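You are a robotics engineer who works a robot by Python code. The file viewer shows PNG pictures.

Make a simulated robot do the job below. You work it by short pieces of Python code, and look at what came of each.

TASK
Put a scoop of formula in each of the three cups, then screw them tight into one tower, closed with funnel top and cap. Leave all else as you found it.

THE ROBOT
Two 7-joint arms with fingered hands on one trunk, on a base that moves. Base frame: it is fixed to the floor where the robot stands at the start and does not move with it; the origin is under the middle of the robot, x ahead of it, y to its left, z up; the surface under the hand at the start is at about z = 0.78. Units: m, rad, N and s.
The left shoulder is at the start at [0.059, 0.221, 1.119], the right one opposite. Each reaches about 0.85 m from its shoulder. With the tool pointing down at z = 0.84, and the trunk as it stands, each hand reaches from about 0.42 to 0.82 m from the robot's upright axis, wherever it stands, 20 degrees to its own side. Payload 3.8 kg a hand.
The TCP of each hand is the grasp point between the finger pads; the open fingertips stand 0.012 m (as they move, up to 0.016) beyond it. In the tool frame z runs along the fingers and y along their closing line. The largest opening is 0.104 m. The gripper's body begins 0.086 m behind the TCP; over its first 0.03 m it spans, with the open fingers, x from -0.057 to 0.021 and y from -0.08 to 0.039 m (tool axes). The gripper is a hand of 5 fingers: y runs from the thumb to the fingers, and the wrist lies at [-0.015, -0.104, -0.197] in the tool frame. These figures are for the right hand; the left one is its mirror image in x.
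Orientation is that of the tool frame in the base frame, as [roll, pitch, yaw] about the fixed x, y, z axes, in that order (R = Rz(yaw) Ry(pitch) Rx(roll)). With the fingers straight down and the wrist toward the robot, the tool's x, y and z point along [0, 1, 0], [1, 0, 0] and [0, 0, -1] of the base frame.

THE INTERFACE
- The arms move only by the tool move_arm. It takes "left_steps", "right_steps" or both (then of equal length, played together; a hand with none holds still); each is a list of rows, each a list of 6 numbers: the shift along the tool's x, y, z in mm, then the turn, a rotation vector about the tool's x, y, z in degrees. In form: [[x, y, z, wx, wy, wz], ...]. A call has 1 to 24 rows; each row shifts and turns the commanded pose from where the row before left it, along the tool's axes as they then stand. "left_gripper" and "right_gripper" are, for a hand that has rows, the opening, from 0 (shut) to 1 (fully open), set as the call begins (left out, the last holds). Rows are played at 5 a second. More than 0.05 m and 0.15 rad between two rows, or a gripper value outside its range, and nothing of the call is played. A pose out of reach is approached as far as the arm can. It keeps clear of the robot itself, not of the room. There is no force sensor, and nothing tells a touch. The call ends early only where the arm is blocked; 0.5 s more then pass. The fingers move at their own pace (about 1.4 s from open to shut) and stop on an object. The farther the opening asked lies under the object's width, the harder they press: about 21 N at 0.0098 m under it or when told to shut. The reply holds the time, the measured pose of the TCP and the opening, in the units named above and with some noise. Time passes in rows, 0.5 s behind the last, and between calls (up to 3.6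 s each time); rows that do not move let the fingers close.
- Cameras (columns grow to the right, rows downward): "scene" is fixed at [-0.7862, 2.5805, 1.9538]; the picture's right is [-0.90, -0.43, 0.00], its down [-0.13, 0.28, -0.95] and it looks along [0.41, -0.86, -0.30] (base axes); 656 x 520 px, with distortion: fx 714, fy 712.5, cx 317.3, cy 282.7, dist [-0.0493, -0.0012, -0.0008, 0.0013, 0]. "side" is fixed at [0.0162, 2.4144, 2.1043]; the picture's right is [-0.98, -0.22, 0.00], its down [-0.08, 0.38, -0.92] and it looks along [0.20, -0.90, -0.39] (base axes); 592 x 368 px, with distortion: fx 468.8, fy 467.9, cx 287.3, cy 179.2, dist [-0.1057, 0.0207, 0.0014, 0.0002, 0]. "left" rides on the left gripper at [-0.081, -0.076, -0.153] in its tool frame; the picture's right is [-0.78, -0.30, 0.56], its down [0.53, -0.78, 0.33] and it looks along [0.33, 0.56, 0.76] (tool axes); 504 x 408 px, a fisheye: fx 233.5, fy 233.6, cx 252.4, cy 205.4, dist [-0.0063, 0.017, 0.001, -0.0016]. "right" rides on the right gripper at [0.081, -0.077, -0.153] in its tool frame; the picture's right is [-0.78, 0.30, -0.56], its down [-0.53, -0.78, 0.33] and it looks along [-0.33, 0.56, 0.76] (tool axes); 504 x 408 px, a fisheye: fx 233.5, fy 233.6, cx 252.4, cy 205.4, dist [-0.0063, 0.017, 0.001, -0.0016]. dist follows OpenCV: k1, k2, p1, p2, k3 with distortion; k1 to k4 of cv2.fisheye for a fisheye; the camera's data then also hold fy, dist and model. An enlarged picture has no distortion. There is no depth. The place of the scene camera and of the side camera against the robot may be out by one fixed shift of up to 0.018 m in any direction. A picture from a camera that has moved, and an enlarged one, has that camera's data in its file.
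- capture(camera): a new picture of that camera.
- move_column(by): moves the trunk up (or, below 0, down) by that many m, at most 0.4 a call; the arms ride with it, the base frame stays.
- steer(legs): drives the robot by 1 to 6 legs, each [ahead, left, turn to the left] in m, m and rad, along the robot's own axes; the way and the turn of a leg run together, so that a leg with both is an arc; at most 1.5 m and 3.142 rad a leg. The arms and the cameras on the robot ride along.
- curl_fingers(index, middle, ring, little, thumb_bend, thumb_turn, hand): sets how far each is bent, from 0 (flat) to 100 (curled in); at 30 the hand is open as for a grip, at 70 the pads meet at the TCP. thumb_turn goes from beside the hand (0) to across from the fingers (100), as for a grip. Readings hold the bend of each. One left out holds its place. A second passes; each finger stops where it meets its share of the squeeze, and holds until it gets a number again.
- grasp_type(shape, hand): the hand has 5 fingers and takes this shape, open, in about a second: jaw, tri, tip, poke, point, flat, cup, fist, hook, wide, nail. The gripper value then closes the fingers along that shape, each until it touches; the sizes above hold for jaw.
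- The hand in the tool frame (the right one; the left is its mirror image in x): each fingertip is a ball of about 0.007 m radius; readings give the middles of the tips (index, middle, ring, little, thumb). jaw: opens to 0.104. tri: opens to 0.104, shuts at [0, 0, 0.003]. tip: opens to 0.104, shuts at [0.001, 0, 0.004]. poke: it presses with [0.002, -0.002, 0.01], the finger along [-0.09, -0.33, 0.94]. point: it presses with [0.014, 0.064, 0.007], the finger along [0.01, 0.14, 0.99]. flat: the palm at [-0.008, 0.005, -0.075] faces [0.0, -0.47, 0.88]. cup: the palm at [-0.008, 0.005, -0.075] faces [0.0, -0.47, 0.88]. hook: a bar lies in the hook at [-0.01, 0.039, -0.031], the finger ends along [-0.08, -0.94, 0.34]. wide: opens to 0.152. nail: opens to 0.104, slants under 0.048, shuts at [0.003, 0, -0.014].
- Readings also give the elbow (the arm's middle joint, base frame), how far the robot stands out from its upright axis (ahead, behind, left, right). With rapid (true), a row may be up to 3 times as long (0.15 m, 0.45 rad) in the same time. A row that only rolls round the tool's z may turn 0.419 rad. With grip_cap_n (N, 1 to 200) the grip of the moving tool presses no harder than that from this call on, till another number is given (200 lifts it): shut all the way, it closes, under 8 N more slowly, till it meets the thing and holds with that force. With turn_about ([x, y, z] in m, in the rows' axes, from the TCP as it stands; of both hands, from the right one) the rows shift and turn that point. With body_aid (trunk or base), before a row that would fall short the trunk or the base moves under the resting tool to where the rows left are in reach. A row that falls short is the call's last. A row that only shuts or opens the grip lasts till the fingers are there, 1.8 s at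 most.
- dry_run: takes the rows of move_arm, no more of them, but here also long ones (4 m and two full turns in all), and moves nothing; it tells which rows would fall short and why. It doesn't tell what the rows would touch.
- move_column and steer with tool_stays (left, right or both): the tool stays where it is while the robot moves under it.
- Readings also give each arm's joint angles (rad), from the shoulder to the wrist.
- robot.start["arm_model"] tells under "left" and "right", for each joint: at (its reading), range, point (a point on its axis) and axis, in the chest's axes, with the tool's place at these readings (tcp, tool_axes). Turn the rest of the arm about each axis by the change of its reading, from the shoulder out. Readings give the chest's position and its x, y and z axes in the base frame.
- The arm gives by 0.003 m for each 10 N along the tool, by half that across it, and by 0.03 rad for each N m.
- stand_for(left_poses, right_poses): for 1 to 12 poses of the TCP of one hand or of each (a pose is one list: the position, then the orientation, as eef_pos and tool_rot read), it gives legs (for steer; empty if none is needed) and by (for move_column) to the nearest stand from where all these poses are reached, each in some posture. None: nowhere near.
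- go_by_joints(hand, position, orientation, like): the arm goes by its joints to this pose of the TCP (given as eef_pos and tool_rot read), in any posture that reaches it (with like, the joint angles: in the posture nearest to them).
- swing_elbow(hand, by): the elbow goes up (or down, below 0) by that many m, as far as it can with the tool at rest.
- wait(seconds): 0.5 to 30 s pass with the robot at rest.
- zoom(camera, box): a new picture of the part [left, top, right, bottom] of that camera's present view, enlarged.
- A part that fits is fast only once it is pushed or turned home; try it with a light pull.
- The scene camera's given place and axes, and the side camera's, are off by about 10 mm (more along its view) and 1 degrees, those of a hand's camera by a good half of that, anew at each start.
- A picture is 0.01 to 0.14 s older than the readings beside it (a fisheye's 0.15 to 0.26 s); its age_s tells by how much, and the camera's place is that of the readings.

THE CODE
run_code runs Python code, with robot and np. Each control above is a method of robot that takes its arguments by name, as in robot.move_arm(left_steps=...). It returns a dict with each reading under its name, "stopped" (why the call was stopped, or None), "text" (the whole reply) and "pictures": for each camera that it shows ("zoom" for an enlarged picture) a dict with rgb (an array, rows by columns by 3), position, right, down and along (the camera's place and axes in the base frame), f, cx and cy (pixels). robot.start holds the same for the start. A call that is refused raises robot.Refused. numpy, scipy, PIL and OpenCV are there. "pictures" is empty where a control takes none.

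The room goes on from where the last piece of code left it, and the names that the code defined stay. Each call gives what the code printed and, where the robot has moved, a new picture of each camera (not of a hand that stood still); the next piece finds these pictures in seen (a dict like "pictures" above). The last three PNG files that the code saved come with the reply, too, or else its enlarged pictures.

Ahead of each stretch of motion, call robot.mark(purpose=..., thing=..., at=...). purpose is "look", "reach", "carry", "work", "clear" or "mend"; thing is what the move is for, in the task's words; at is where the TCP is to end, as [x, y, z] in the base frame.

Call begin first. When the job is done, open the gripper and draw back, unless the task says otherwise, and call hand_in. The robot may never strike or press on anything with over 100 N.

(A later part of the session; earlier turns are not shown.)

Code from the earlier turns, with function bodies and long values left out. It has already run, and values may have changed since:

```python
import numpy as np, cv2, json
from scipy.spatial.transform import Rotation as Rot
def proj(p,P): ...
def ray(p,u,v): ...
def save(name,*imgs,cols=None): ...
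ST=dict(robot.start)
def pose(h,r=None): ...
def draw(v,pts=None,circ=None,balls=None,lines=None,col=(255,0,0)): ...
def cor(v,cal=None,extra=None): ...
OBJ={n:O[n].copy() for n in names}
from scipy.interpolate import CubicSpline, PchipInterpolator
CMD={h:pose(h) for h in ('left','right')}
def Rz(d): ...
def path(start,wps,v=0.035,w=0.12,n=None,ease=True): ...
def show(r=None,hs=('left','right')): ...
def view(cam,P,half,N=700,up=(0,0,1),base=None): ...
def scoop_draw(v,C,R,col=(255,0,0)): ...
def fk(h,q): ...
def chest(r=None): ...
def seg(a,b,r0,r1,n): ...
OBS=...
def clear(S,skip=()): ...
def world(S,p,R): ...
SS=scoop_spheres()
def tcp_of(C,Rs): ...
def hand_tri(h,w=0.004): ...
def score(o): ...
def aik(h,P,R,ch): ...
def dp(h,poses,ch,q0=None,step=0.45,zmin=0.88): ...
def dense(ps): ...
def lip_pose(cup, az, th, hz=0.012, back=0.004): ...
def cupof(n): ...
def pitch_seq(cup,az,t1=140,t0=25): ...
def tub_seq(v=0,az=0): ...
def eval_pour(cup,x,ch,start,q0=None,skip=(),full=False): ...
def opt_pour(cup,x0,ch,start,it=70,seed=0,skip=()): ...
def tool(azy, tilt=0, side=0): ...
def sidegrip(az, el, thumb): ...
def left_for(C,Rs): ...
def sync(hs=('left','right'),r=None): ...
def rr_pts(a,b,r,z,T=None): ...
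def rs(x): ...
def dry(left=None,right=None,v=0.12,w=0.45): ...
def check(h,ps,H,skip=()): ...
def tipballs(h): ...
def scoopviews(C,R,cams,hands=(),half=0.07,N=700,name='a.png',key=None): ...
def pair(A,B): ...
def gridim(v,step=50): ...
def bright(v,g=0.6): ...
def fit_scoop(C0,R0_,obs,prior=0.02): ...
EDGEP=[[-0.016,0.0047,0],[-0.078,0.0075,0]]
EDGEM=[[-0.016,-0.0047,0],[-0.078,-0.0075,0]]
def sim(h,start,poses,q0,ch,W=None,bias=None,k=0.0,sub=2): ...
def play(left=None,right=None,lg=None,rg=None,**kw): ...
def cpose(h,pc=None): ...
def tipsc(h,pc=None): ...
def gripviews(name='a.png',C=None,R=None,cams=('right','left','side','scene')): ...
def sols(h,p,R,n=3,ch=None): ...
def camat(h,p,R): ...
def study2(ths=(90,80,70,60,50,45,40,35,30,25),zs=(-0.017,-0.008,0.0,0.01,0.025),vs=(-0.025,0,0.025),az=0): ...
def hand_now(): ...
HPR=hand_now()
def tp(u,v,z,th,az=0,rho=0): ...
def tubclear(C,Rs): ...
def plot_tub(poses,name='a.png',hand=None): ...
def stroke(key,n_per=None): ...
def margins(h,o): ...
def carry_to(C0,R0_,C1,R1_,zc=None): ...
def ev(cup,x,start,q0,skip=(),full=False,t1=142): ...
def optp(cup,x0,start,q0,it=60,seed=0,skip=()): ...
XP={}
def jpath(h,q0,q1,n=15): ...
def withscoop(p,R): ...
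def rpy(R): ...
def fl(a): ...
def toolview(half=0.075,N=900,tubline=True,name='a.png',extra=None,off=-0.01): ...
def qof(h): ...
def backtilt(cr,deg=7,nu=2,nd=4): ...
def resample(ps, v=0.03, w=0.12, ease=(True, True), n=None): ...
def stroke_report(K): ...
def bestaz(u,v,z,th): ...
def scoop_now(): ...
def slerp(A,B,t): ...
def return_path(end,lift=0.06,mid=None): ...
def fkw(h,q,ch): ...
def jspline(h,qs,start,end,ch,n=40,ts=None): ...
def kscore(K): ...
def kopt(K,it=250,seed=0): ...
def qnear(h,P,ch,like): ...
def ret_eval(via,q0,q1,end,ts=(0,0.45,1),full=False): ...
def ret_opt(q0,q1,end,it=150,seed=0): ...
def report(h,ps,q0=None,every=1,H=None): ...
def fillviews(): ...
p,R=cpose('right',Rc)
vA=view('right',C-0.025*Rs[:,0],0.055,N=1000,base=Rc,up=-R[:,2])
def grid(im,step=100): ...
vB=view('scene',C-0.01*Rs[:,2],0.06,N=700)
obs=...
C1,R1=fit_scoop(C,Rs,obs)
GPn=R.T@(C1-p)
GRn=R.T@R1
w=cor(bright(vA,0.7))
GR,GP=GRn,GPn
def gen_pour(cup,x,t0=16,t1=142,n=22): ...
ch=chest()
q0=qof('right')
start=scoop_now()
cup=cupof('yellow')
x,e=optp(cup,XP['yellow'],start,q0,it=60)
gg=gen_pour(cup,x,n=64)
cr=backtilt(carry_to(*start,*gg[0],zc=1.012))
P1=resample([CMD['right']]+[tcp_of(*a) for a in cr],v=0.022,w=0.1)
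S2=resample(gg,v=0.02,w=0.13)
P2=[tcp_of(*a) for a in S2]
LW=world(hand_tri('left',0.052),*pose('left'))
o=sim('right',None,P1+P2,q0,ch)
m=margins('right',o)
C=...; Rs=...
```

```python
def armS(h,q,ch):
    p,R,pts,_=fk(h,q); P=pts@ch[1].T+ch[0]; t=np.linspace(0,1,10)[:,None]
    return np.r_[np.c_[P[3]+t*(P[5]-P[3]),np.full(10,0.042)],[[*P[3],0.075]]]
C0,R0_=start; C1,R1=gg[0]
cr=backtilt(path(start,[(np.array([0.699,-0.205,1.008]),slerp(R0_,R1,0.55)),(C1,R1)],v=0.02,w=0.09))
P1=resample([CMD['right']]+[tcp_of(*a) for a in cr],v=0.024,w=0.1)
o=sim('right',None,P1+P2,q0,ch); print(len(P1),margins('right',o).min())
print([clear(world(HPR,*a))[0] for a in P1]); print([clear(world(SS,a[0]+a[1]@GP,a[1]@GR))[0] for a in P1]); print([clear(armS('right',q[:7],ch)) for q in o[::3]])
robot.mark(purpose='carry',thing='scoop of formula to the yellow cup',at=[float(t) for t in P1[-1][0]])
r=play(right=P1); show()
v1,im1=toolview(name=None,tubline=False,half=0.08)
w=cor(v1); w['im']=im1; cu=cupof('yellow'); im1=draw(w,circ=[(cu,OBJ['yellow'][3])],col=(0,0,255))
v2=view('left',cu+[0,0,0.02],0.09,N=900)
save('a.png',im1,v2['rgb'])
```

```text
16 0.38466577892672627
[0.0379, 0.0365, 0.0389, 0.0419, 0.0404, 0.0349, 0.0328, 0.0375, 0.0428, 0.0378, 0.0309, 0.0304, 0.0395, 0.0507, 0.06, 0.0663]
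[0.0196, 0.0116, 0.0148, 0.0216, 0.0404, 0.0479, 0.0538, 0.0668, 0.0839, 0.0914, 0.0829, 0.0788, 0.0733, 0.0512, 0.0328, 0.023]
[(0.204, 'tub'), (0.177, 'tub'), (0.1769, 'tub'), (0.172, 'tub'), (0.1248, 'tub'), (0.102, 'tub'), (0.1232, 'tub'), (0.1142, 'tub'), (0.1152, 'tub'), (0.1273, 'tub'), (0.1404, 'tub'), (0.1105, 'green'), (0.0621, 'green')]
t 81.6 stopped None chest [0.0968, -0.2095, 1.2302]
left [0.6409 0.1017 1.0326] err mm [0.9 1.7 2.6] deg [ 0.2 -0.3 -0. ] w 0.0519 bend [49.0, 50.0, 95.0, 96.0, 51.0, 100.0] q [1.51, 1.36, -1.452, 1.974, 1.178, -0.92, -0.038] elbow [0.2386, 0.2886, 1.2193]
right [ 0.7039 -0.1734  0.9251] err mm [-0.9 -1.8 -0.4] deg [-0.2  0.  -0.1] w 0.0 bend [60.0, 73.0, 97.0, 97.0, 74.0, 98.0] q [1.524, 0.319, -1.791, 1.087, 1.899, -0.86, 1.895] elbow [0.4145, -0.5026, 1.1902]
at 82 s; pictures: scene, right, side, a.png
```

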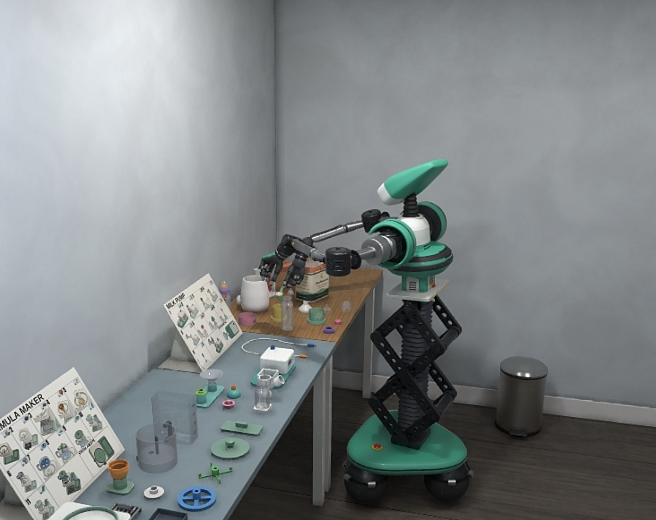

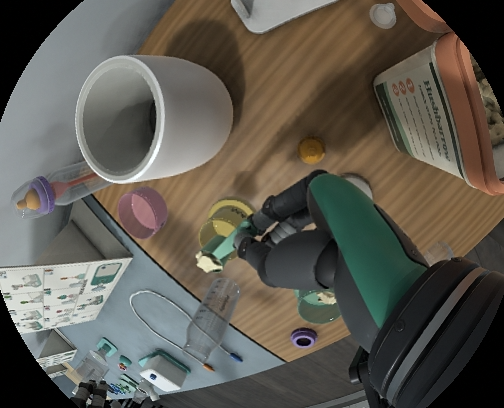

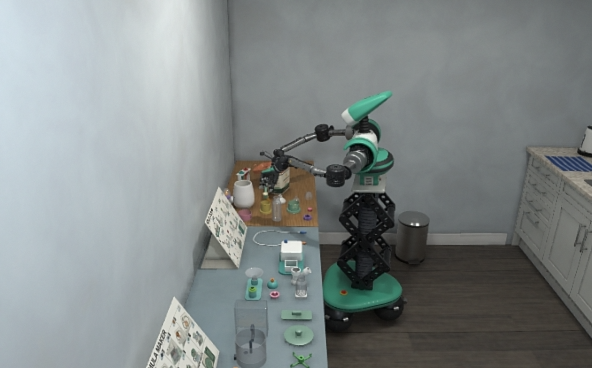

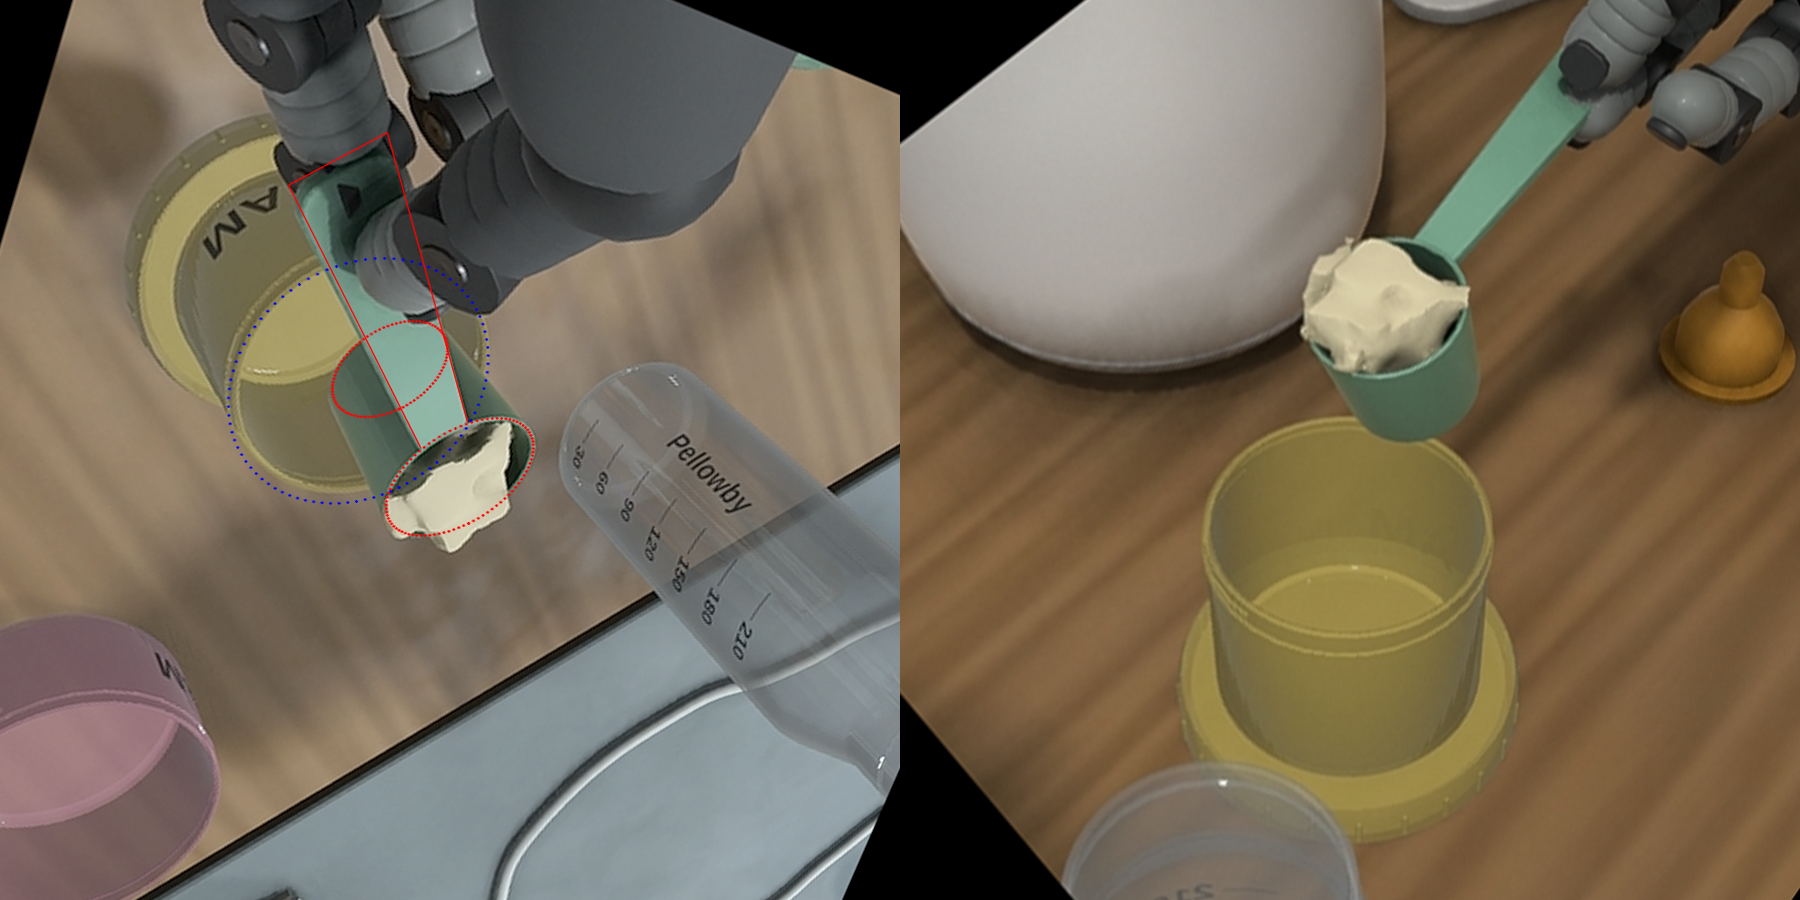

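```python
robot.mark(purpose='work',thing='pour the scoop of formula into the yellow cup',at=[float(t) for t in P2[-1][0]])
r=play(right=P2); show()
v1,im1=toolview(name=None,tubline=False,half=0.08)
v2=view('left',cu+[0,0,-0.02],0.09,N=900)
save('a.png',im1,v2['rgb'])
```

```text
t 86.8 stopped None chest [0.0981, -0.2095, 1.2294]
left [0.6409 0.1014 1.0325] err mm [0.9 1.4 2.5] deg [ 0.2 -0.3 -0. ] w 0.0519 bend [49.0, 50.0, 95.0, 96.0, 51.0, 100.0] q [1.508, 1.36, -1.454, 1.972, 1.176, -0.918, -0.037] elbow [0.2386, 0.2886, 1.2193]
right [ 0.6537 -0.1277  0.8905] err mm [-1.6 -1.6  0.3] deg [-0.1  0.1  0.1] w 0.0 bend [60.0, 73.0, 97.0, 97.0, 74.0, 98.0] q [1.272, 0.218, -2.166, 1.438, -0.885, -1.21, 2.126] elbow [0.3948, -0.4797, 1.1077]
at 87 s; pictures: scene, right, side, a.png
```

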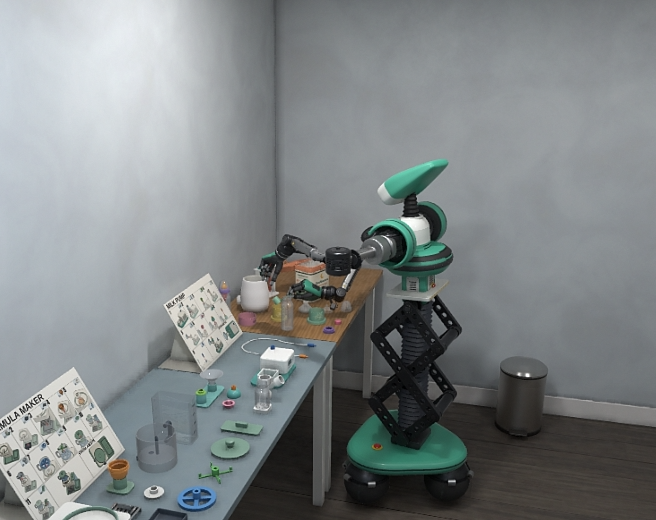

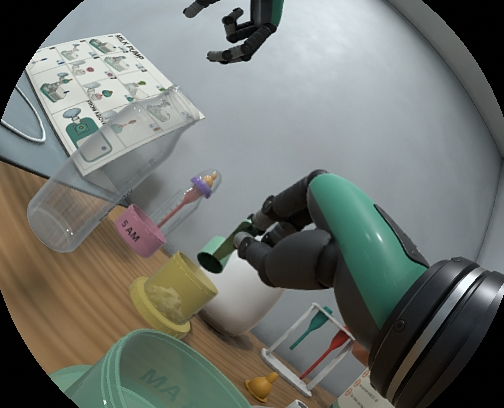

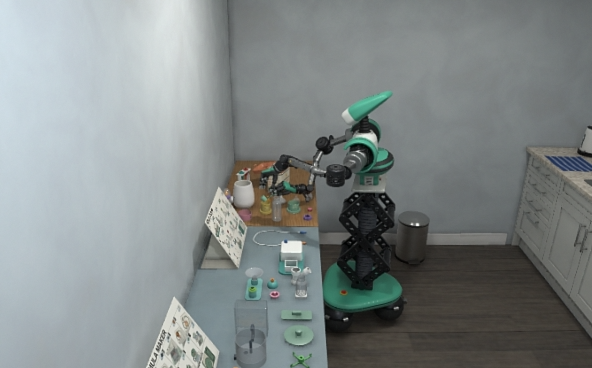

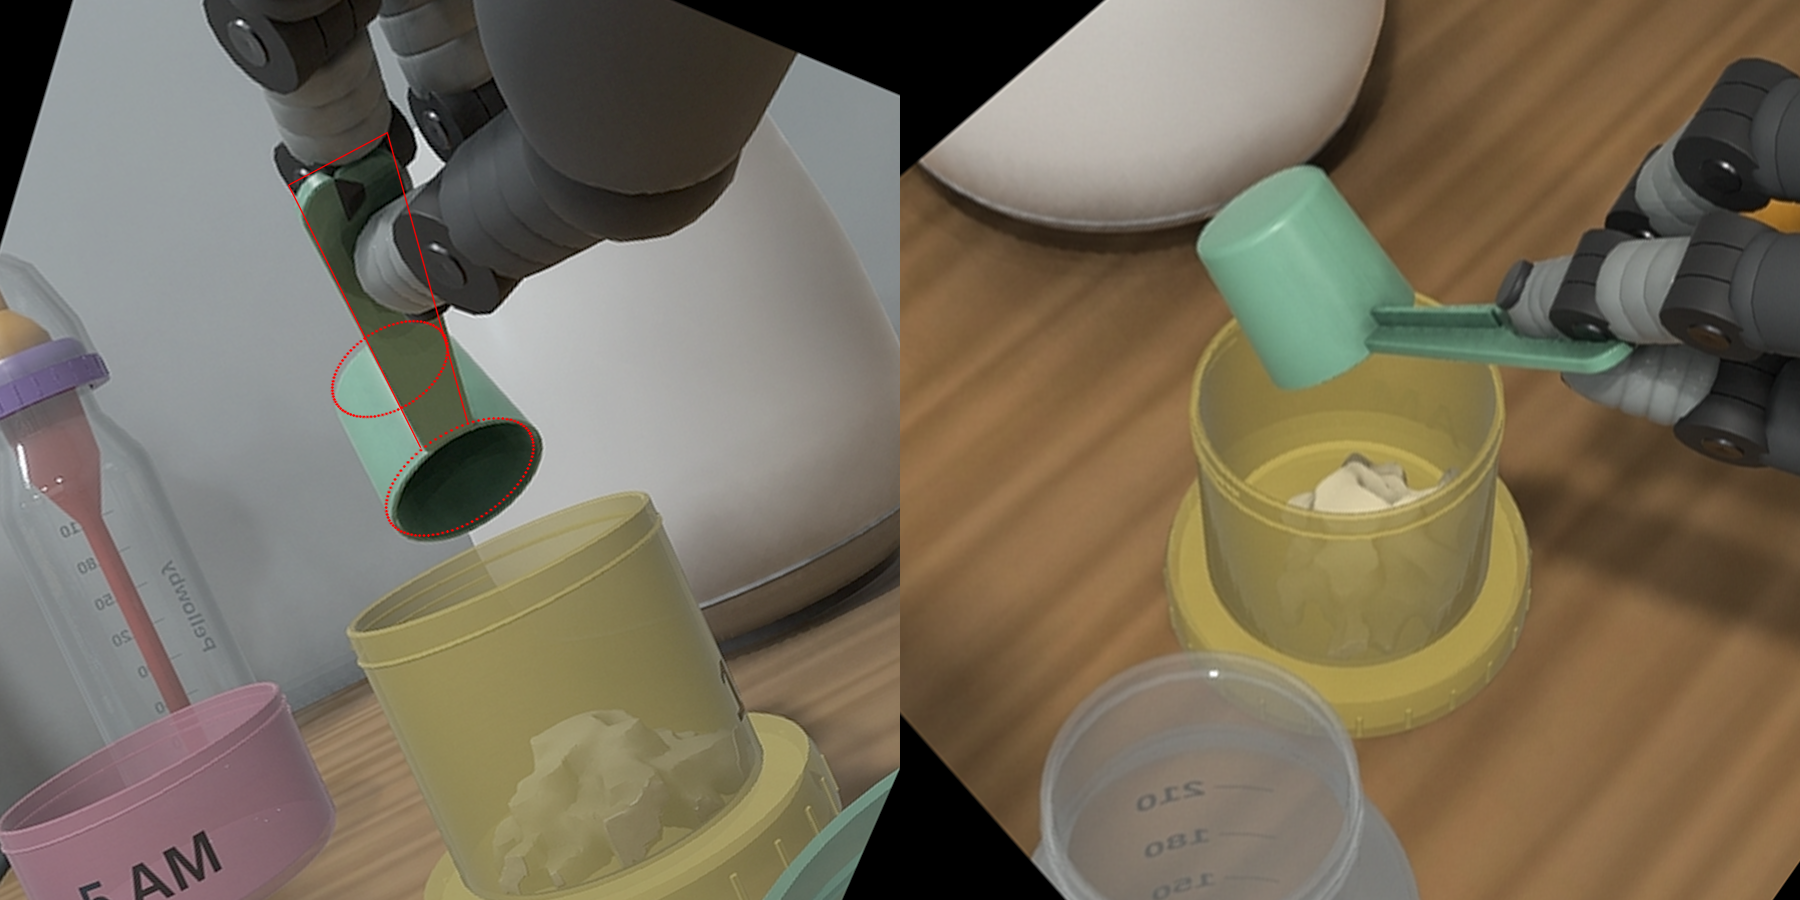

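```python
print(OBS.keys())
print(np.round(hand_tri('left',0.076),3))
print(np.round(ST['left_fingertips'],4))
```

```text
dict_keys(['table', 'bottle', 'warmer', 'med', 'poster', 'rack', 'tub', 'lid', 'purple', 'teat1', 'teat2', 'teat3', 'pump', 'pink', 'yellow', 'green', 'funnel', 'cap'])
[[-0.011  0.033 -0.08   0.01 ]
 [-0.011  0.034 -0.071  0.01 ]
 [-0.01   0.036 -0.063  0.01 ]
 [-0.01   0.037 -0.054  0.009]
 [-0.01   0.038 -0.045  0.009]
 [-0.01   0.04  -0.037  0.009]
 [-0.01   0.04  -0.037  0.01 ]
 [-0.009  0.041 -0.029  0.009]
 [-0.009  0.042 -0.021  0.009]
 [-0.008  0.042 -0.014  0.009]
 [-0.008  0.042 -0.014  0.008]
 [-0.008  0.043 -0.008  0.008]
 [-0.007  0.044 -0.002  0.008]
 [-0.006  0.044  0.003  0.008]
 [ 0.01   0.036 -0.081  0.01 ]
 [ 0.01   0.041 -0.073  0.01 ]
 [ 0.01   0.046 -0.064  0.01 ]
 [ 0.01   0.051 -0.056  0.009]
 [ 0.01   0.055 -0.047  0.009]
 [ 0.01   0.06  -0.039  0.009]
 [ 0.01   0.06  -0.039  0.01 ]
 [ 0.011  0.059 -0.03   0.009]
 [ 0.011  0.058 -0.02   0.009]
 [ 0.012  0.056 -0.011  0.009]
 [ 0.012  0.056 -0.011  0.008]
 [ 0.011  0.053 -0.006  0.008]
 [ 0.011  0.049 -0.001  0.008]
 [ 0.011  0.045  0.004  0.008]
 [ 0.029  0.031 -0.081  0.01 ]
 [ 0.029  0.026 -0.072  0.01 ]
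 [ 0.029  0.022 -0.064  0.01 ]
 [ 0.029  0.017 -0.055  0.009]
 [ 0.029  0.013 -0.047  0.009]
 [ 0.029  0.008 -0.038  0.009]
 [ 0.029  0.008 -0.038  0.01 ]
 [ 0.029  0.    -0.041  0.009]
 [ 0.028 -0.008 -0.043  0.009]
 [ 0.028 -0.016 -0.046  0.009]
 [ 0.028 -0.016 -0.046  0.008]
 [ 0.028 -0.017 -0.052  0.008]
 [ 0.027 -0.017 -0.058  0.008]
 [ 0.027 -0.018 -0.064  0.008]
 [ 0.046  0.022 -0.083  0.01 ]
 [ 0.046  0.018 -0.076  0.01 ]
 [ 0.046  0.014 -0.07   0.01 ]
 [ 0.045  0.011 -0.063  0.009]
 [ 0.045  0.007 -0.057  0.009]
 [ 0.045  0.003 -0.05   0.009]
 [ 0.045  0.003 -0.05   0.01 ]
 [ 0.044 -0.003 -0.052  0.009]
 [ 0.044 -0.01  -0.054  0.009]
 [ 0.043 -0.016 -0.056  0.009]
 [ 0.043 -0.016 -0.056  0.008]
 [ 0.043 -0.017 -0.061  0.008]
 [ 0.042 -0.017 -0.067  0.008]
 [ 0.042 -0.018 -0.072  0.008]
 [-0.004 -0.025 -0.094  0.015]
 [-0.004 -0.028 -0.085  0.015]
 [-0.004 -0.03  -0.077  0.015]
 [-0.003 -0.033 -0.068  0.014]
 [-0.003 -0.036 -0.06   0.014]
 [-0.003 -0.039 -0.051  0.014]
 [-0.003 -0.039 -0.051  0.01 ]
 [-0.002 -0.04  -0.04   0.009]
 [-0.002 -0.041 -0.03   0.009]
 [-0.001 -0.042 -0.019  0.009]
 [-0.001 -0.042 -0.019  0.008]
 [-0.001 -0.043 -0.012  0.008]
 [-0.    -0.044 -0.005  0.008]
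 [-0.    -0.045  0.002  0.008]
 [-0.009  0.026 -0.086  0.015]
 [-0.007  0.013 -0.092  0.015]
 [-0.006 -0.    -0.099  0.015]
 [-0.004 -0.014 -0.105  0.016]
 [-0.003 -0.027 -0.112  0.016]
 [-0.001 -0.04  -0.118  0.016]
 [ 0.008  0.026 -0.086  0.015]
 [ 0.009  0.013 -0.092  0.015]
 [ 0.009 -0.    -0.099  0.015]
 [ 0.01  -0.014 -0.105  0.016]
 [ 0.01  -0.027 -0.112  0.016]
 [ 0.011 -0.04  -0.118  0.016]
 [ 0.026  0.026 -0.086  0.015]
 [ 0.025  0.013 -0.092  0.015]
 [ 0.025 -0.    -0.099  0.015]
 [ 0.024 -0.014 -0.105  0.016]
 [ 0.024 -0.027 -0.112  0.016]
 [ 0.023 -0.04  -0.118  0.016]
 [ 0.043  0.026 -0.086  0.015]
 [ 0.041  0.013 -0.092  0.015]
 [ 0.04  -0.    -0.099  0.015]
 [ 0.038 -0.014 -0.105  0.016]
 [ 0.037 -0.027 -0.112  0.016]
 [ 0.035 -0.04  -0.118  0.016]
 [ 0.015 -0.058 -0.136  0.035]
 [ 0.015 -0.069 -0.151  0.036]
 [ 0.015 -0.08  -0.165  0.036]
 [ 0.015 -0.104 -0.197  0.045]
 [-0.085 -0.084 -0.163  0.024]
 [-0.02  -0.085 -0.17   0.012]
 [-0.045 -0.085 -0.17   0.012]
 [-0.07  -0.085 -0.17   0.012]]
[[-0.0093  0.0332  0.0055]
 [ 0.0081  0.0329  0.0048]
 [ 0.0249 -0.007  -0.0553]
 [ 0.0371 -0.0087 -0.0618]
 [ 0.0003 -0.0343  0.0024]]
at 87 s; pictures: none, as the robot has not moved
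```

```python
pl,Rl=pose('left'); S=world(hand_tri('left',0.052),pl,Rl); ims=[]
for cam in ['right','scene','side']:
    v=view(cam,pl-0.04*Rl[:,2],0.085,N=660); w=cor(bright(v,0.6))
    ims.append(w['rgb'].copy())
    ims.append(draw(w,balls=[(s[:3],s[3]) for s in S[[0,5,9,13,14,19,23,27,28,33,37,41,42,47,51,55,56,61,65,69]]]))
save('a.png',ims[0],ims[2],ims[4],ims[1],ims[3],ims[5],cols=3)
v=view('left',pl-0.03*Rl[:,2],0.075,N=900,up=-Rl[:,2]); w=cor(bright(v,0.6))
save('b.png',w['rgb'],draw(w,balls=[(s[:3],s[3]) for s in S[[0,5,9,13,14,19,23,27,28,33,37,41,42,47,51,55,56,61,65,69]]]))
```

```text
at 87 s; pictures: a.png, b.png
```

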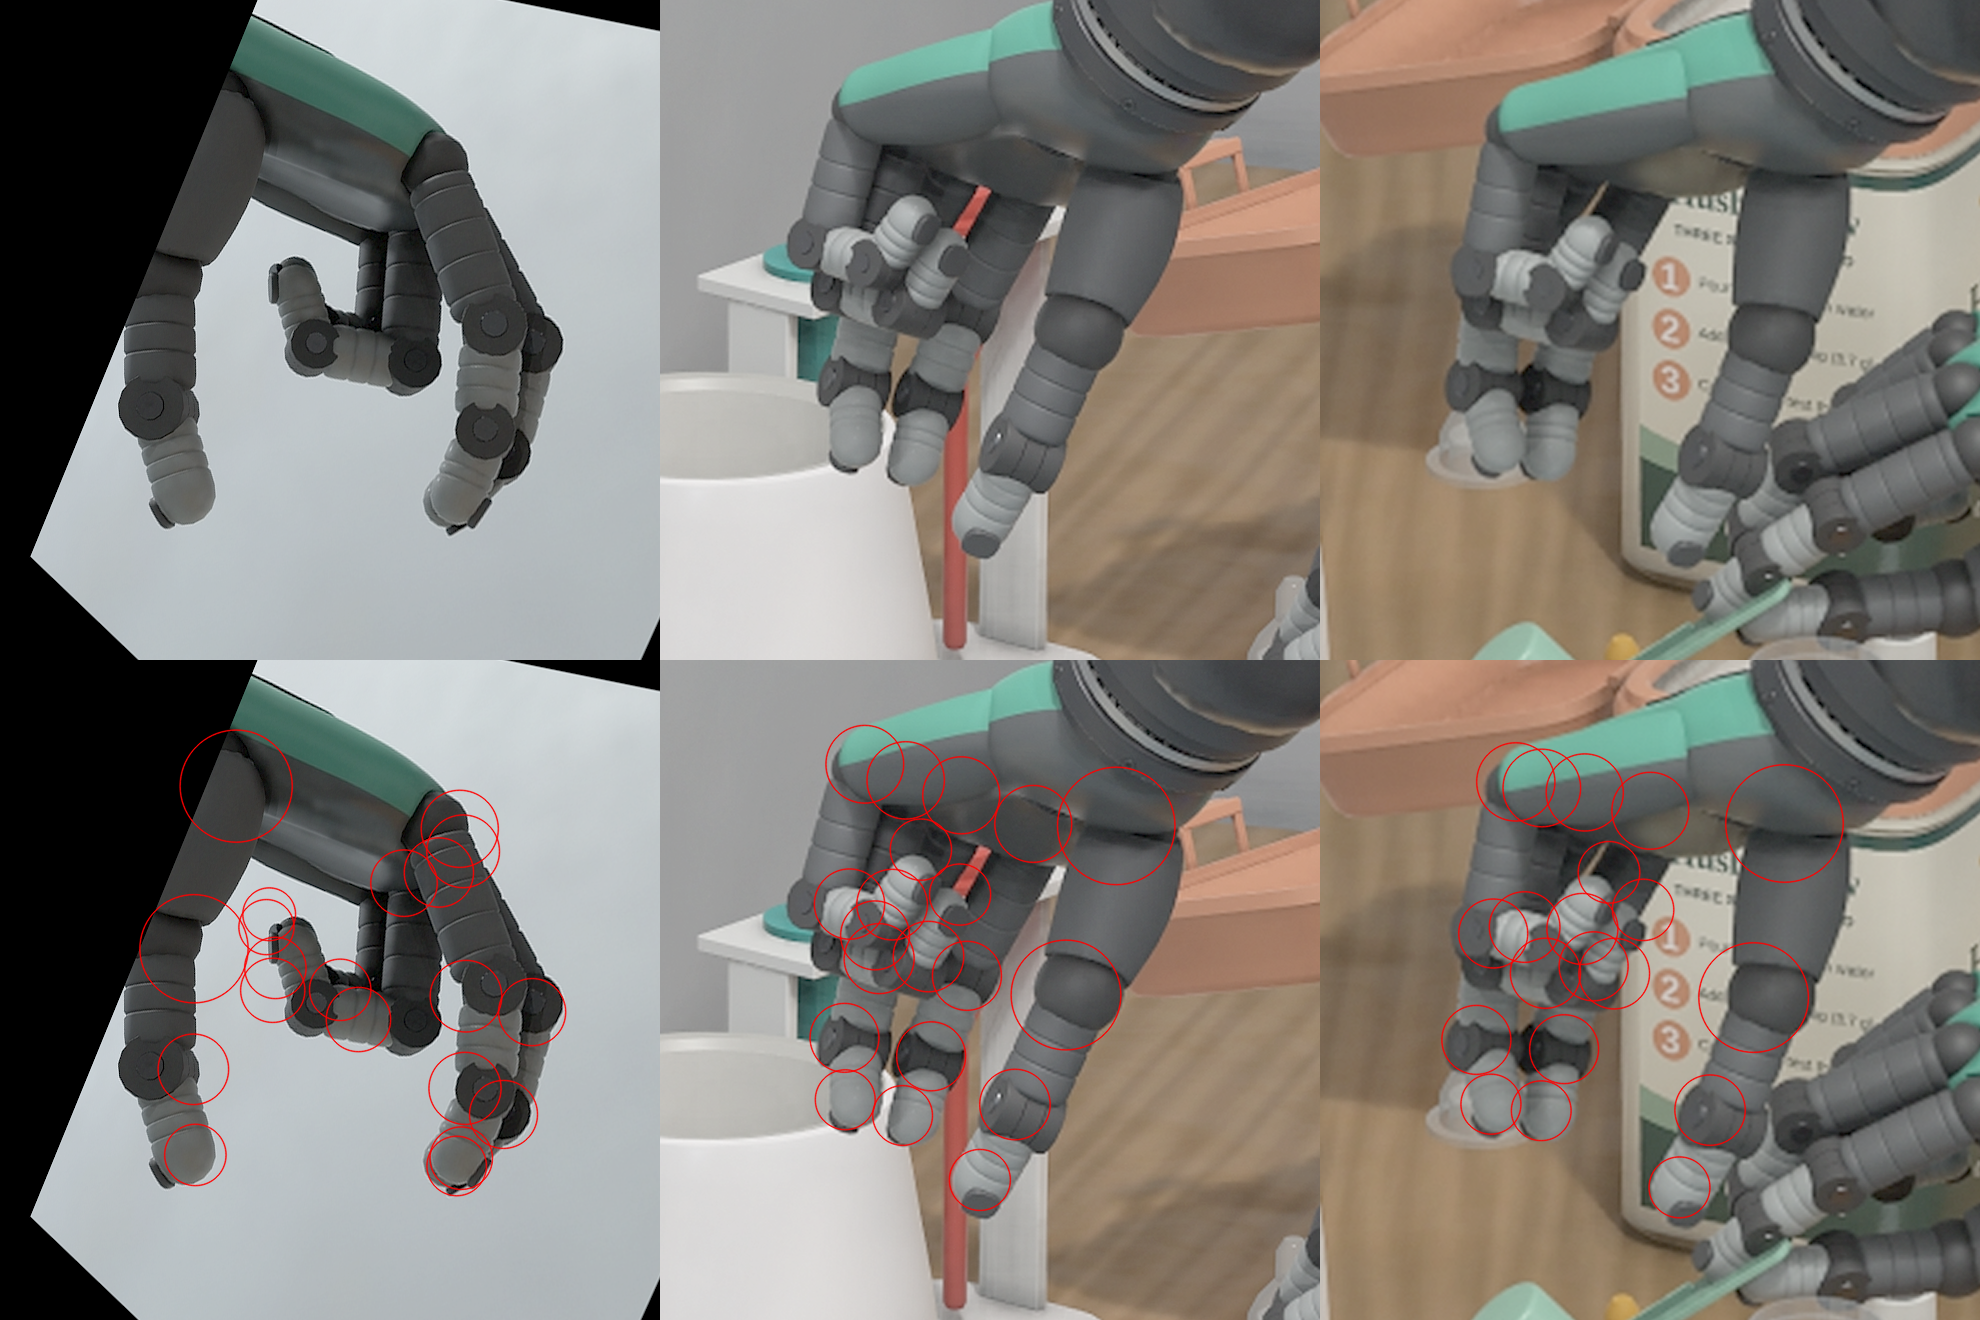

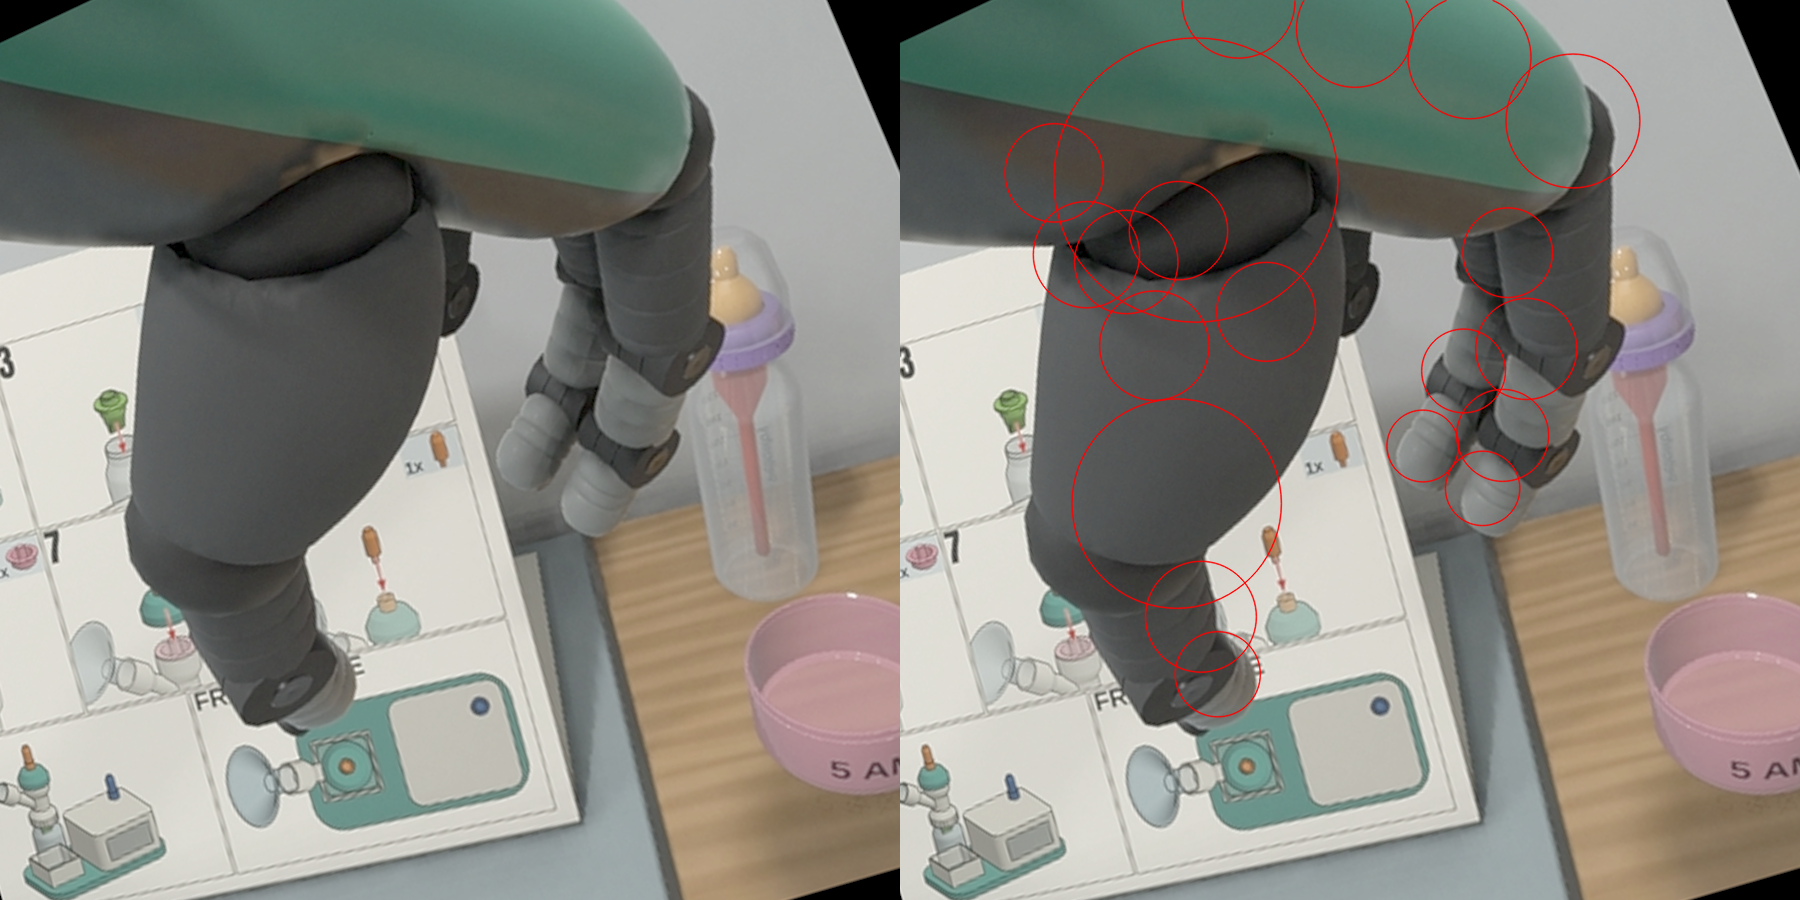

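```python
VR=cor(view('right',pl-0.04*Rl[:,2],0.085,N=660)); VS=cor(view('scene',pl-0.04*Rl[:,2],0.085,N=660)); VD=cor(view('side',pl-0.04*Rl[:,2],0.085,N=660))
def onx(v,u,x):
    o=np.array(v['position']); d=ray(v,*u); d=np.array(d[1] if isinstance(d,tuple) else d); t=((pl+x*Rl[:,0]-o)@Rl[:,0])/(d@Rl[:,0]); return (o+t*d-pl)@Rl
for n,u,x in [('th tip',(187,495),0),('th ip',(160,408),-0.001),('th mp',(165,275),-0.003),('th base',(215,130),-0.004),('ix tip',(453,500),-0.009),('ix dip',(484,430),-0.010),('ix pip',(490,326),-0.011),('ix mcp',(438,160),-0.012),('mid dip',(502,455),0.009),('mid pip',(532,343),0.009),('ring pip',(412,360),0.028),('ring dip',(315,345),0.026),('ring tip',(294,280),0.025)]:
    print(n,np.round(onx(VR,u,x),4))
for n,u,x in [('lit pip',(158,245),0.046),('lit dip',(212,266),0.040),('lit tip',(250,218),0.037),('lit mcp',(195,110),0.048)]:
    print(n,np.round(onx(VS,u,x),4))
```

```text
th tip [-0.     -0.0355  0.0026]
th ip [-0.001  -0.0428 -0.0192]
th mp [-0.003  -0.0424 -0.0535]
th base [-0.004  -0.0304 -0.0927]
ix tip [-0.009   0.0303  0.0043]
ix dip [-0.01    0.0381 -0.0127]
ix pip [-0.011   0.04   -0.0387]
ix mcp [-0.012   0.0275 -0.0819]
mid dip [ 0.009   0.0449 -0.0089]
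mid pip [ 0.009   0.0535 -0.0386]
ring pip [ 0.028   0.023  -0.0376]
ring dip [ 0.026  -0.004  -0.0413]
ring tip [ 0.025  -0.01   -0.0596]
lit pip [ 0.046   0.0176 -0.045 ]
lit dip [ 0.04   -0.0039 -0.0473]
lit tip [ 0.037  -0.0083 -0.0627]
lit mcp [ 0.048   0.0217 -0.0808]
at 87 s; pictures: 415_zoom.png, 417_zoom.png, 419_zoom.png
```

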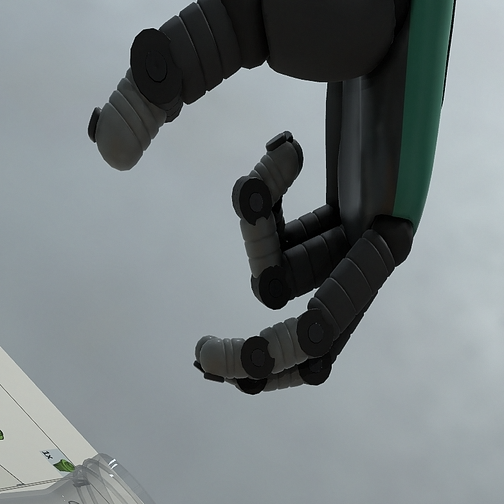

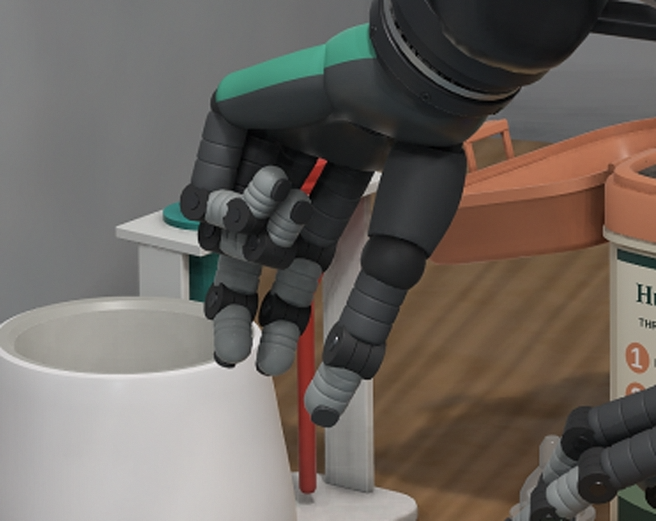

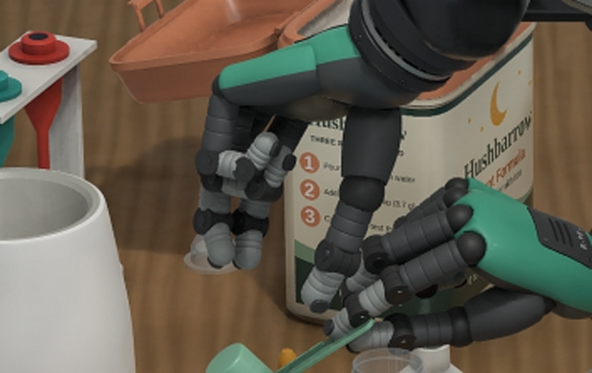

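```python
FJ=dict(ix=[(-0.012,0.030,-0.081),(-0.011,0.0425,-0.038),(-0.010,0.0407,-0.012),(-0.0093,0.0332,0.0055)],
 mid=[(0.010,0.034,-0.081),(0.009,0.056,-0.038),(0.009,0.0474,-0.009),(0.0081,0.0329,0.0048)],
 ring=[(0.029,0.031,-0.081),(0.028,0.025,-0.037),(0.026,-0.002,-0.041),(0.025,-0.007,-0.0553)],
 lit=[(0.047,0.022,-0.081),(0.045,0.018,-0.045),(0.040,-0.004,-0.047),(0.037,-0.0087,-0.062)],
 th=[(-0.004,-0.028,-0.092),(-0.003,-0.0405,-0.053),(-0.001,-0.041,-0.019),(0,-0.0343,0.0024)])
def swing(f,ytip):
    f=np.array(f,float); d=f[3]-f[0]; L=np.hypot(d[1],d[2]); a=np.arcsin((ytip-f[0,1])/L)-np.arcsin(d[1]/L); c,s=np.cos(a),np.sin(a)
    e=f-f[0]; return f[0]+np.c_[e[:,0],c*e[:,1]+s*e[:,2],-s*e[:,1]+c*e[:,2]]
def fsph(f,th=False):
    return seg(f[0],f[1],0.015 if th else 0.009,0.012 if th else 0.0085,6)+seg(f[1],f[2],0.0095 if th else 0.009,0.010 if th else 0.0085,4)+seg(f[2],f[3],0.010 if th else 0.0085,0.0075 if th else 0.007,4)
BODY=hand_tri('left',0.05)[70:]
def hand3(h,w,yi=None,ym=None,yt=None,tip=False):
    yi=w/2+0.007 if yi is None else yi; ym=w/2+0.007 if ym is None else ym; yt=-w/2-0.008 if yt is None else yt
    mid=swing(FJ['mid'],ym) if not tip else np.array([(0.010,0.034,-0.081),(0.010,0.027,-0.033),(0.010,-0.003,-0.038),(0.010,-0.008,-0.055)])
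    S=np.r_[np.array(fsph(swing(FJ['ix'],yi))+fsph(mid)+fsph(FJ['ring'])+fsph(FJ['lit'])+fsph(swing(FJ['th'],yt),True)),BODY]
    if h=='right': S[:,0]*=-1
    return S
def sdcyl(P,c,r,z0,z1):
    d=np.stack([np.linalg.norm(P[:,:2]-np.array(c)[:2],axis=1)-r,np.abs(P[:,2]-(z0+z1)/2)-(z1-z0)/2],1); return np.linalg.norm(np.maximum(d,0),axis=1)+np.minimum(d.max(1),0)
def closeon(h,p,R,sd,tip=False,w0=0.104):
    # close each finger till it touches
    out=[]
    for k,(idx,sg,o) in enumerate([(slice(0,14),1,0.007),(slice(14,28),1,0.007),(slice(56,70),-1,0.008)]):
        f=FJ[['ix','mid','th'][k]]; y=w0/2+o
        while y>0.005:
            S=np.array(fsph(swing(f,sg*y),k==2))
            if h=='right': S[:,0]*=-1
            W=world(S,p,R); d=sd(W[:,:3])-W[:,3]
            if d.min()<0: break
            y-=0.0005
        out.append((sg*y,int(d.argmin()),W[d.argmin(),:3]))
    return hand3(h,0,out[0][0],out[1][0],out[2][0],tip),out
c0=np.array([0,0,0.]); sdp=lambda P:sdcyl(P,c0,0.0385,0,0.0398)
for tip in (False,True):
  for el in (34,38,42):
    for z in ((0.015,0.018) if not tip else (0.010,0.013,0.016)):
      for b in (0.002,0.010,0.016):
        R=sidegrip(0,el,-1); p=np.array([-b,0,z]); H,o=closeon('left',p,R,sdp,tip); W=world(H,p,R)
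        sk=sdcyl(W[:,:3],c0,0.044,0.0305,0.043)-W[:,3]; gr=sdcyl(W[:,:3],c0,0.035,0.043,0.086)-W[:,3]; tb=W[:,2]-W[:,3]
        phi=np.degrees(np.arctan2(-o[0][2][0],abs(o[0][2][1]))+np.arctan2(-o[2][2][0],abs(o[2][2][1])))/2
        print('tip' if tip else 'tri',el,z,b,'phi %.0f'%phi,'skirt ix %.1f th %.1f'%(sk[:14].min()*1e3,sk[56:70].min()*1e3),'green %.1f'%(gr.min()*1e3),'table %.1f (%d)'%(tb.min()*1e3,tb.argmin()),'pink-curl %.1f'%((sdp(W[28:56,:3])-W[28:56,3]).min()*1e3),[a[1] for a in o])
```

```text
tri 34 0.015 0.002 phi -4 skirt ix -2.7 th -0.5 green 9.3 table -6.1 (48) pink-curl 3.1 [13, 13, 13]
tri 34 0.015 0.01 phi 7 skirt ix -1.7 th 1.8 green 12.0 table -6.1 (48) pink-curl 11.1 [13, 13, 13]
tri 34 0.015 0.016 phi 14 skirt ix -0.5 th 3.1 green 14.2 table -6.1 (48) pink-curl 17.0 [13, 13, 13]
tri 34 0.018 0.002 phi -4 skirt ix -3.5 th -1.8 green 8.4 table -3.1 (48) pink-curl 3.1 [13, 13, 13]
tri 34 0.018 0.01 phi 7 skirt ix -2.8 th 0.1 green 11.2 table -3.1 (48) pink-curl 11.1 [13, 13, 13]
tri 34 0.018 0.016 phi 14 skirt ix -2.3 th 1.5 green 12.2 table -3.1 (48) pink-curl 17.0 [13, 13, 13]
tri 38 0.015 0.002 phi -4 skirt ix -3.0 th -1.1 green 8.3 table -1.8 (48) pink-curl 3.0 [13, 13, 13]
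tri 38 0.015 0.01 phi 6 skirt ix -1.8 th 1.2 green 11.2 table -1.8 (48) pink-curl 10.9 [13, 13, 13]
tri 38 0.015 0.016 phi 14 skirt ix -0.8 th 2.4 green 13.4 table -1.8 (48) pink-curl 16.9 [13, 13, 13]
tri 38 0.018 0.002 phi -4 skirt ix -4.0 th -2.4 green 7.5 table 1.2 (48) pink-curl 3.0 [13, 13, 13]
tri 38 0.018 0.01 phi 6 skirt ix -2.6 th -0.4 green 10.5 table 1.2 (48) pink-curl 10.9 [13, 13, 13]
tri 38 0.018 0.016 phi 14 skirt ix -2.2 th 0.9 green 12.0 table 1.2 (48) pink-curl 16.9 [13, 13, 13]
tri 42 0.015 0.002 phi -4 skirt ix -3.1 th -1.5 green 7.7 table -0.8 (27) pink-curl 2.6 [13, 13, 13]
tri 42 0.015 0.01 phi 6 skirt ix -2.0 th 0.5 green 10.4 table -0.9 (27) pink-curl 10.6 [13, 13, 13]
tri 42 0.015 0.016 phi 14 skirt ix -0.7 th 1.5 green 12.8 table -1.0 (27) pink-curl 16.5 [13, 13, 13]
tri 42 0.018 0.002 phi -4 skirt ix -4.1 th -2.9 green 7.0 table 2.2 (27) pink-curl 2.6 [13, 13, 13]
tri 42 0.018 0.01 phi 6 skirt ix -2.7 th -0.9 green 9.8 table 2.1 (27) pink-curl 10.6 [13, 13, 13]
tri 42 0.018 0.016 phi 14 skirt ix -1.8 th 0.0 green 12.0 table 2.0 (27) pink-curl 16.5 [13, 13, 13]
tip 34 0.01 0.002 phi -4 skirt ix -1.0 th 1.8 green 10.9 table -11.1 (48) pink-curl 3.1 [13, 13, 13]
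tip 34 0.01 0.01 phi 7 skirt ix 1.1 th 4.4 green 14.1 table -11.1 (48) pink-curl 11.1 [13, 13, 13]
tip 34 0.01 0.016 phi 14 skirt ix 2.5 th 6.2 green 16.3 table -11.1 (48) pink-curl 17.0 [13, 13, 13]
tip 34 0.013 0.002 phi -4 skirt ix -1.7 th 0.3 green 8.6 table -8.1 (48) pink-curl 3.1 [13, 13, 13]
tip 34 0.013 0.01 phi 7 skirt ix -0.5 th 3.0 green 12.5 table -8.1 (48) pink-curl 11.1 [13, 13, 13]
tip 34 0.013 0.016 phi 14 skirt ix 0.5 th 4.4 green 15.0 table -8.1 (48) pink-curl 17.0 [13, 13, 13]
tip 34 0.016 0.002 phi -4 skirt ix -3.1 th -0.7 green 6.1 table -5.1 (48) pink-curl 3.1 [13, 13, 13]
tip 34 0.016 0.01 phi 7 skirt ix -2.0 th 1.2 green 10.1 table -5.1 (48) pink-curl 11.1 [13, 13, 13]
tip 34 0.016 0.016 phi 14 skirt ix -0.8 th 2.5 green 13.5 table -5.1 (48) pink-curl 17.0 [13, 13, 13]
tip 38 0.01 0.002 phi -4 skirt ix -1.7 th 1.0 green 8.0 table -6.8 (48) pink-curl 3.0 [13, 13, 13]
tip 38 0.01 0.01 phi 6 skirt ix 0.6 th 3.5 green 12.3 table -6.8 (48) pink-curl 10.9 [13, 13, 13]
tip 38 0.01 0.016 phi 14 skirt ix 2.1 th 5.3 green 15.2 table -6.8 (48) pink-curl 16.9 [13, 13, 13]
tip 38 0.013 0.002 phi -4 skirt ix -2.3 th -0.5 green 5.5 table -3.8 (48) pink-curl 3.0 [13, 13, 13]
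tip 38 0.013 0.01 phi 6 skirt ix -0.7 th 2.2 green 9.8 table -3.8 (48) pink-curl 10.9 [13, 13, 13]
tip 38 0.013 0.016 phi 14 skirt ix 0.2 th 3.7 green 13.8 table -3.8 (48) pink-curl 16.9 [13, 13, 13]
tip 38 0.016 0.002 phi -4 skirt ix -3.6 th -1.2 green 3.2 table -0.8 (48) pink-curl 3.0 [13, 13, 13]
tip 38 0.016 0.01 phi 6 skirt ix -2.2 th 0.6 green 7.5 table -0.8 (48) pink-curl 10.9 [13, 13, 13]
tip 38 0.016 0.016 phi 14 skirt ix -1.1 th 1.8 green 11.9 table -0.8 (48) pink-curl 16.9 [13, 13, 13]
tip 42 0.01 0.002 phi -4 skirt ix -2.1 th 0.2 green 4.9 table -2.3 (48) pink-curl 2.6 [13, 13, 13]
tip 42 0.01 0.01 phi 6 skirt ix 0.2 th 2.6 green 9.5 table -2.3 (48) pink-curl 10.6 [13, 13, 13]
tip 42 0.01 0.016 phi 14 skirt ix 2.0 th 4.0 green 13.4 table -2.3 (48) pink-curl 16.5 [13, 13, 13]
tip 42 0.013 0.002 phi -4 skirt ix -2.5 th -1.2 green 2.4 table 0.7 (48) pink-curl 2.6 [13, 13, 13]
tip 42 0.013 0.01 phi 6 skirt ix -0.8 th 1.5 green 7.1 table 0.7 (48) pink-curl 10.6 [13, 13, 13]
tip 42 0.013 0.016 phi 14 skirt ix 0.3 th 2.7 green 11.4 table 0.7 (48) pink-curl 16.5 [13, 13, 13]
tip 42 0.016 0.002 phi -4 skirt ix -3.6 th -1.7 green 0.3 table 3.7 (48) pink-curl 2.6 [13, 13, 13]
tip 42 0.016 0.01 phi 6 skirt ix -2.4 th -0.0 green 5.0 table 3.7 (48) pink-curl 10.6 [13, 13, 13]
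tip 42 0.016 0.016 phi 14 skirt ix -1.0 th 0.9 green 9.6 table 3.7 (48) pink-curl 16.5 [13, 13, 13]
at 87 s; pictures: none, as the robot has not moved
```

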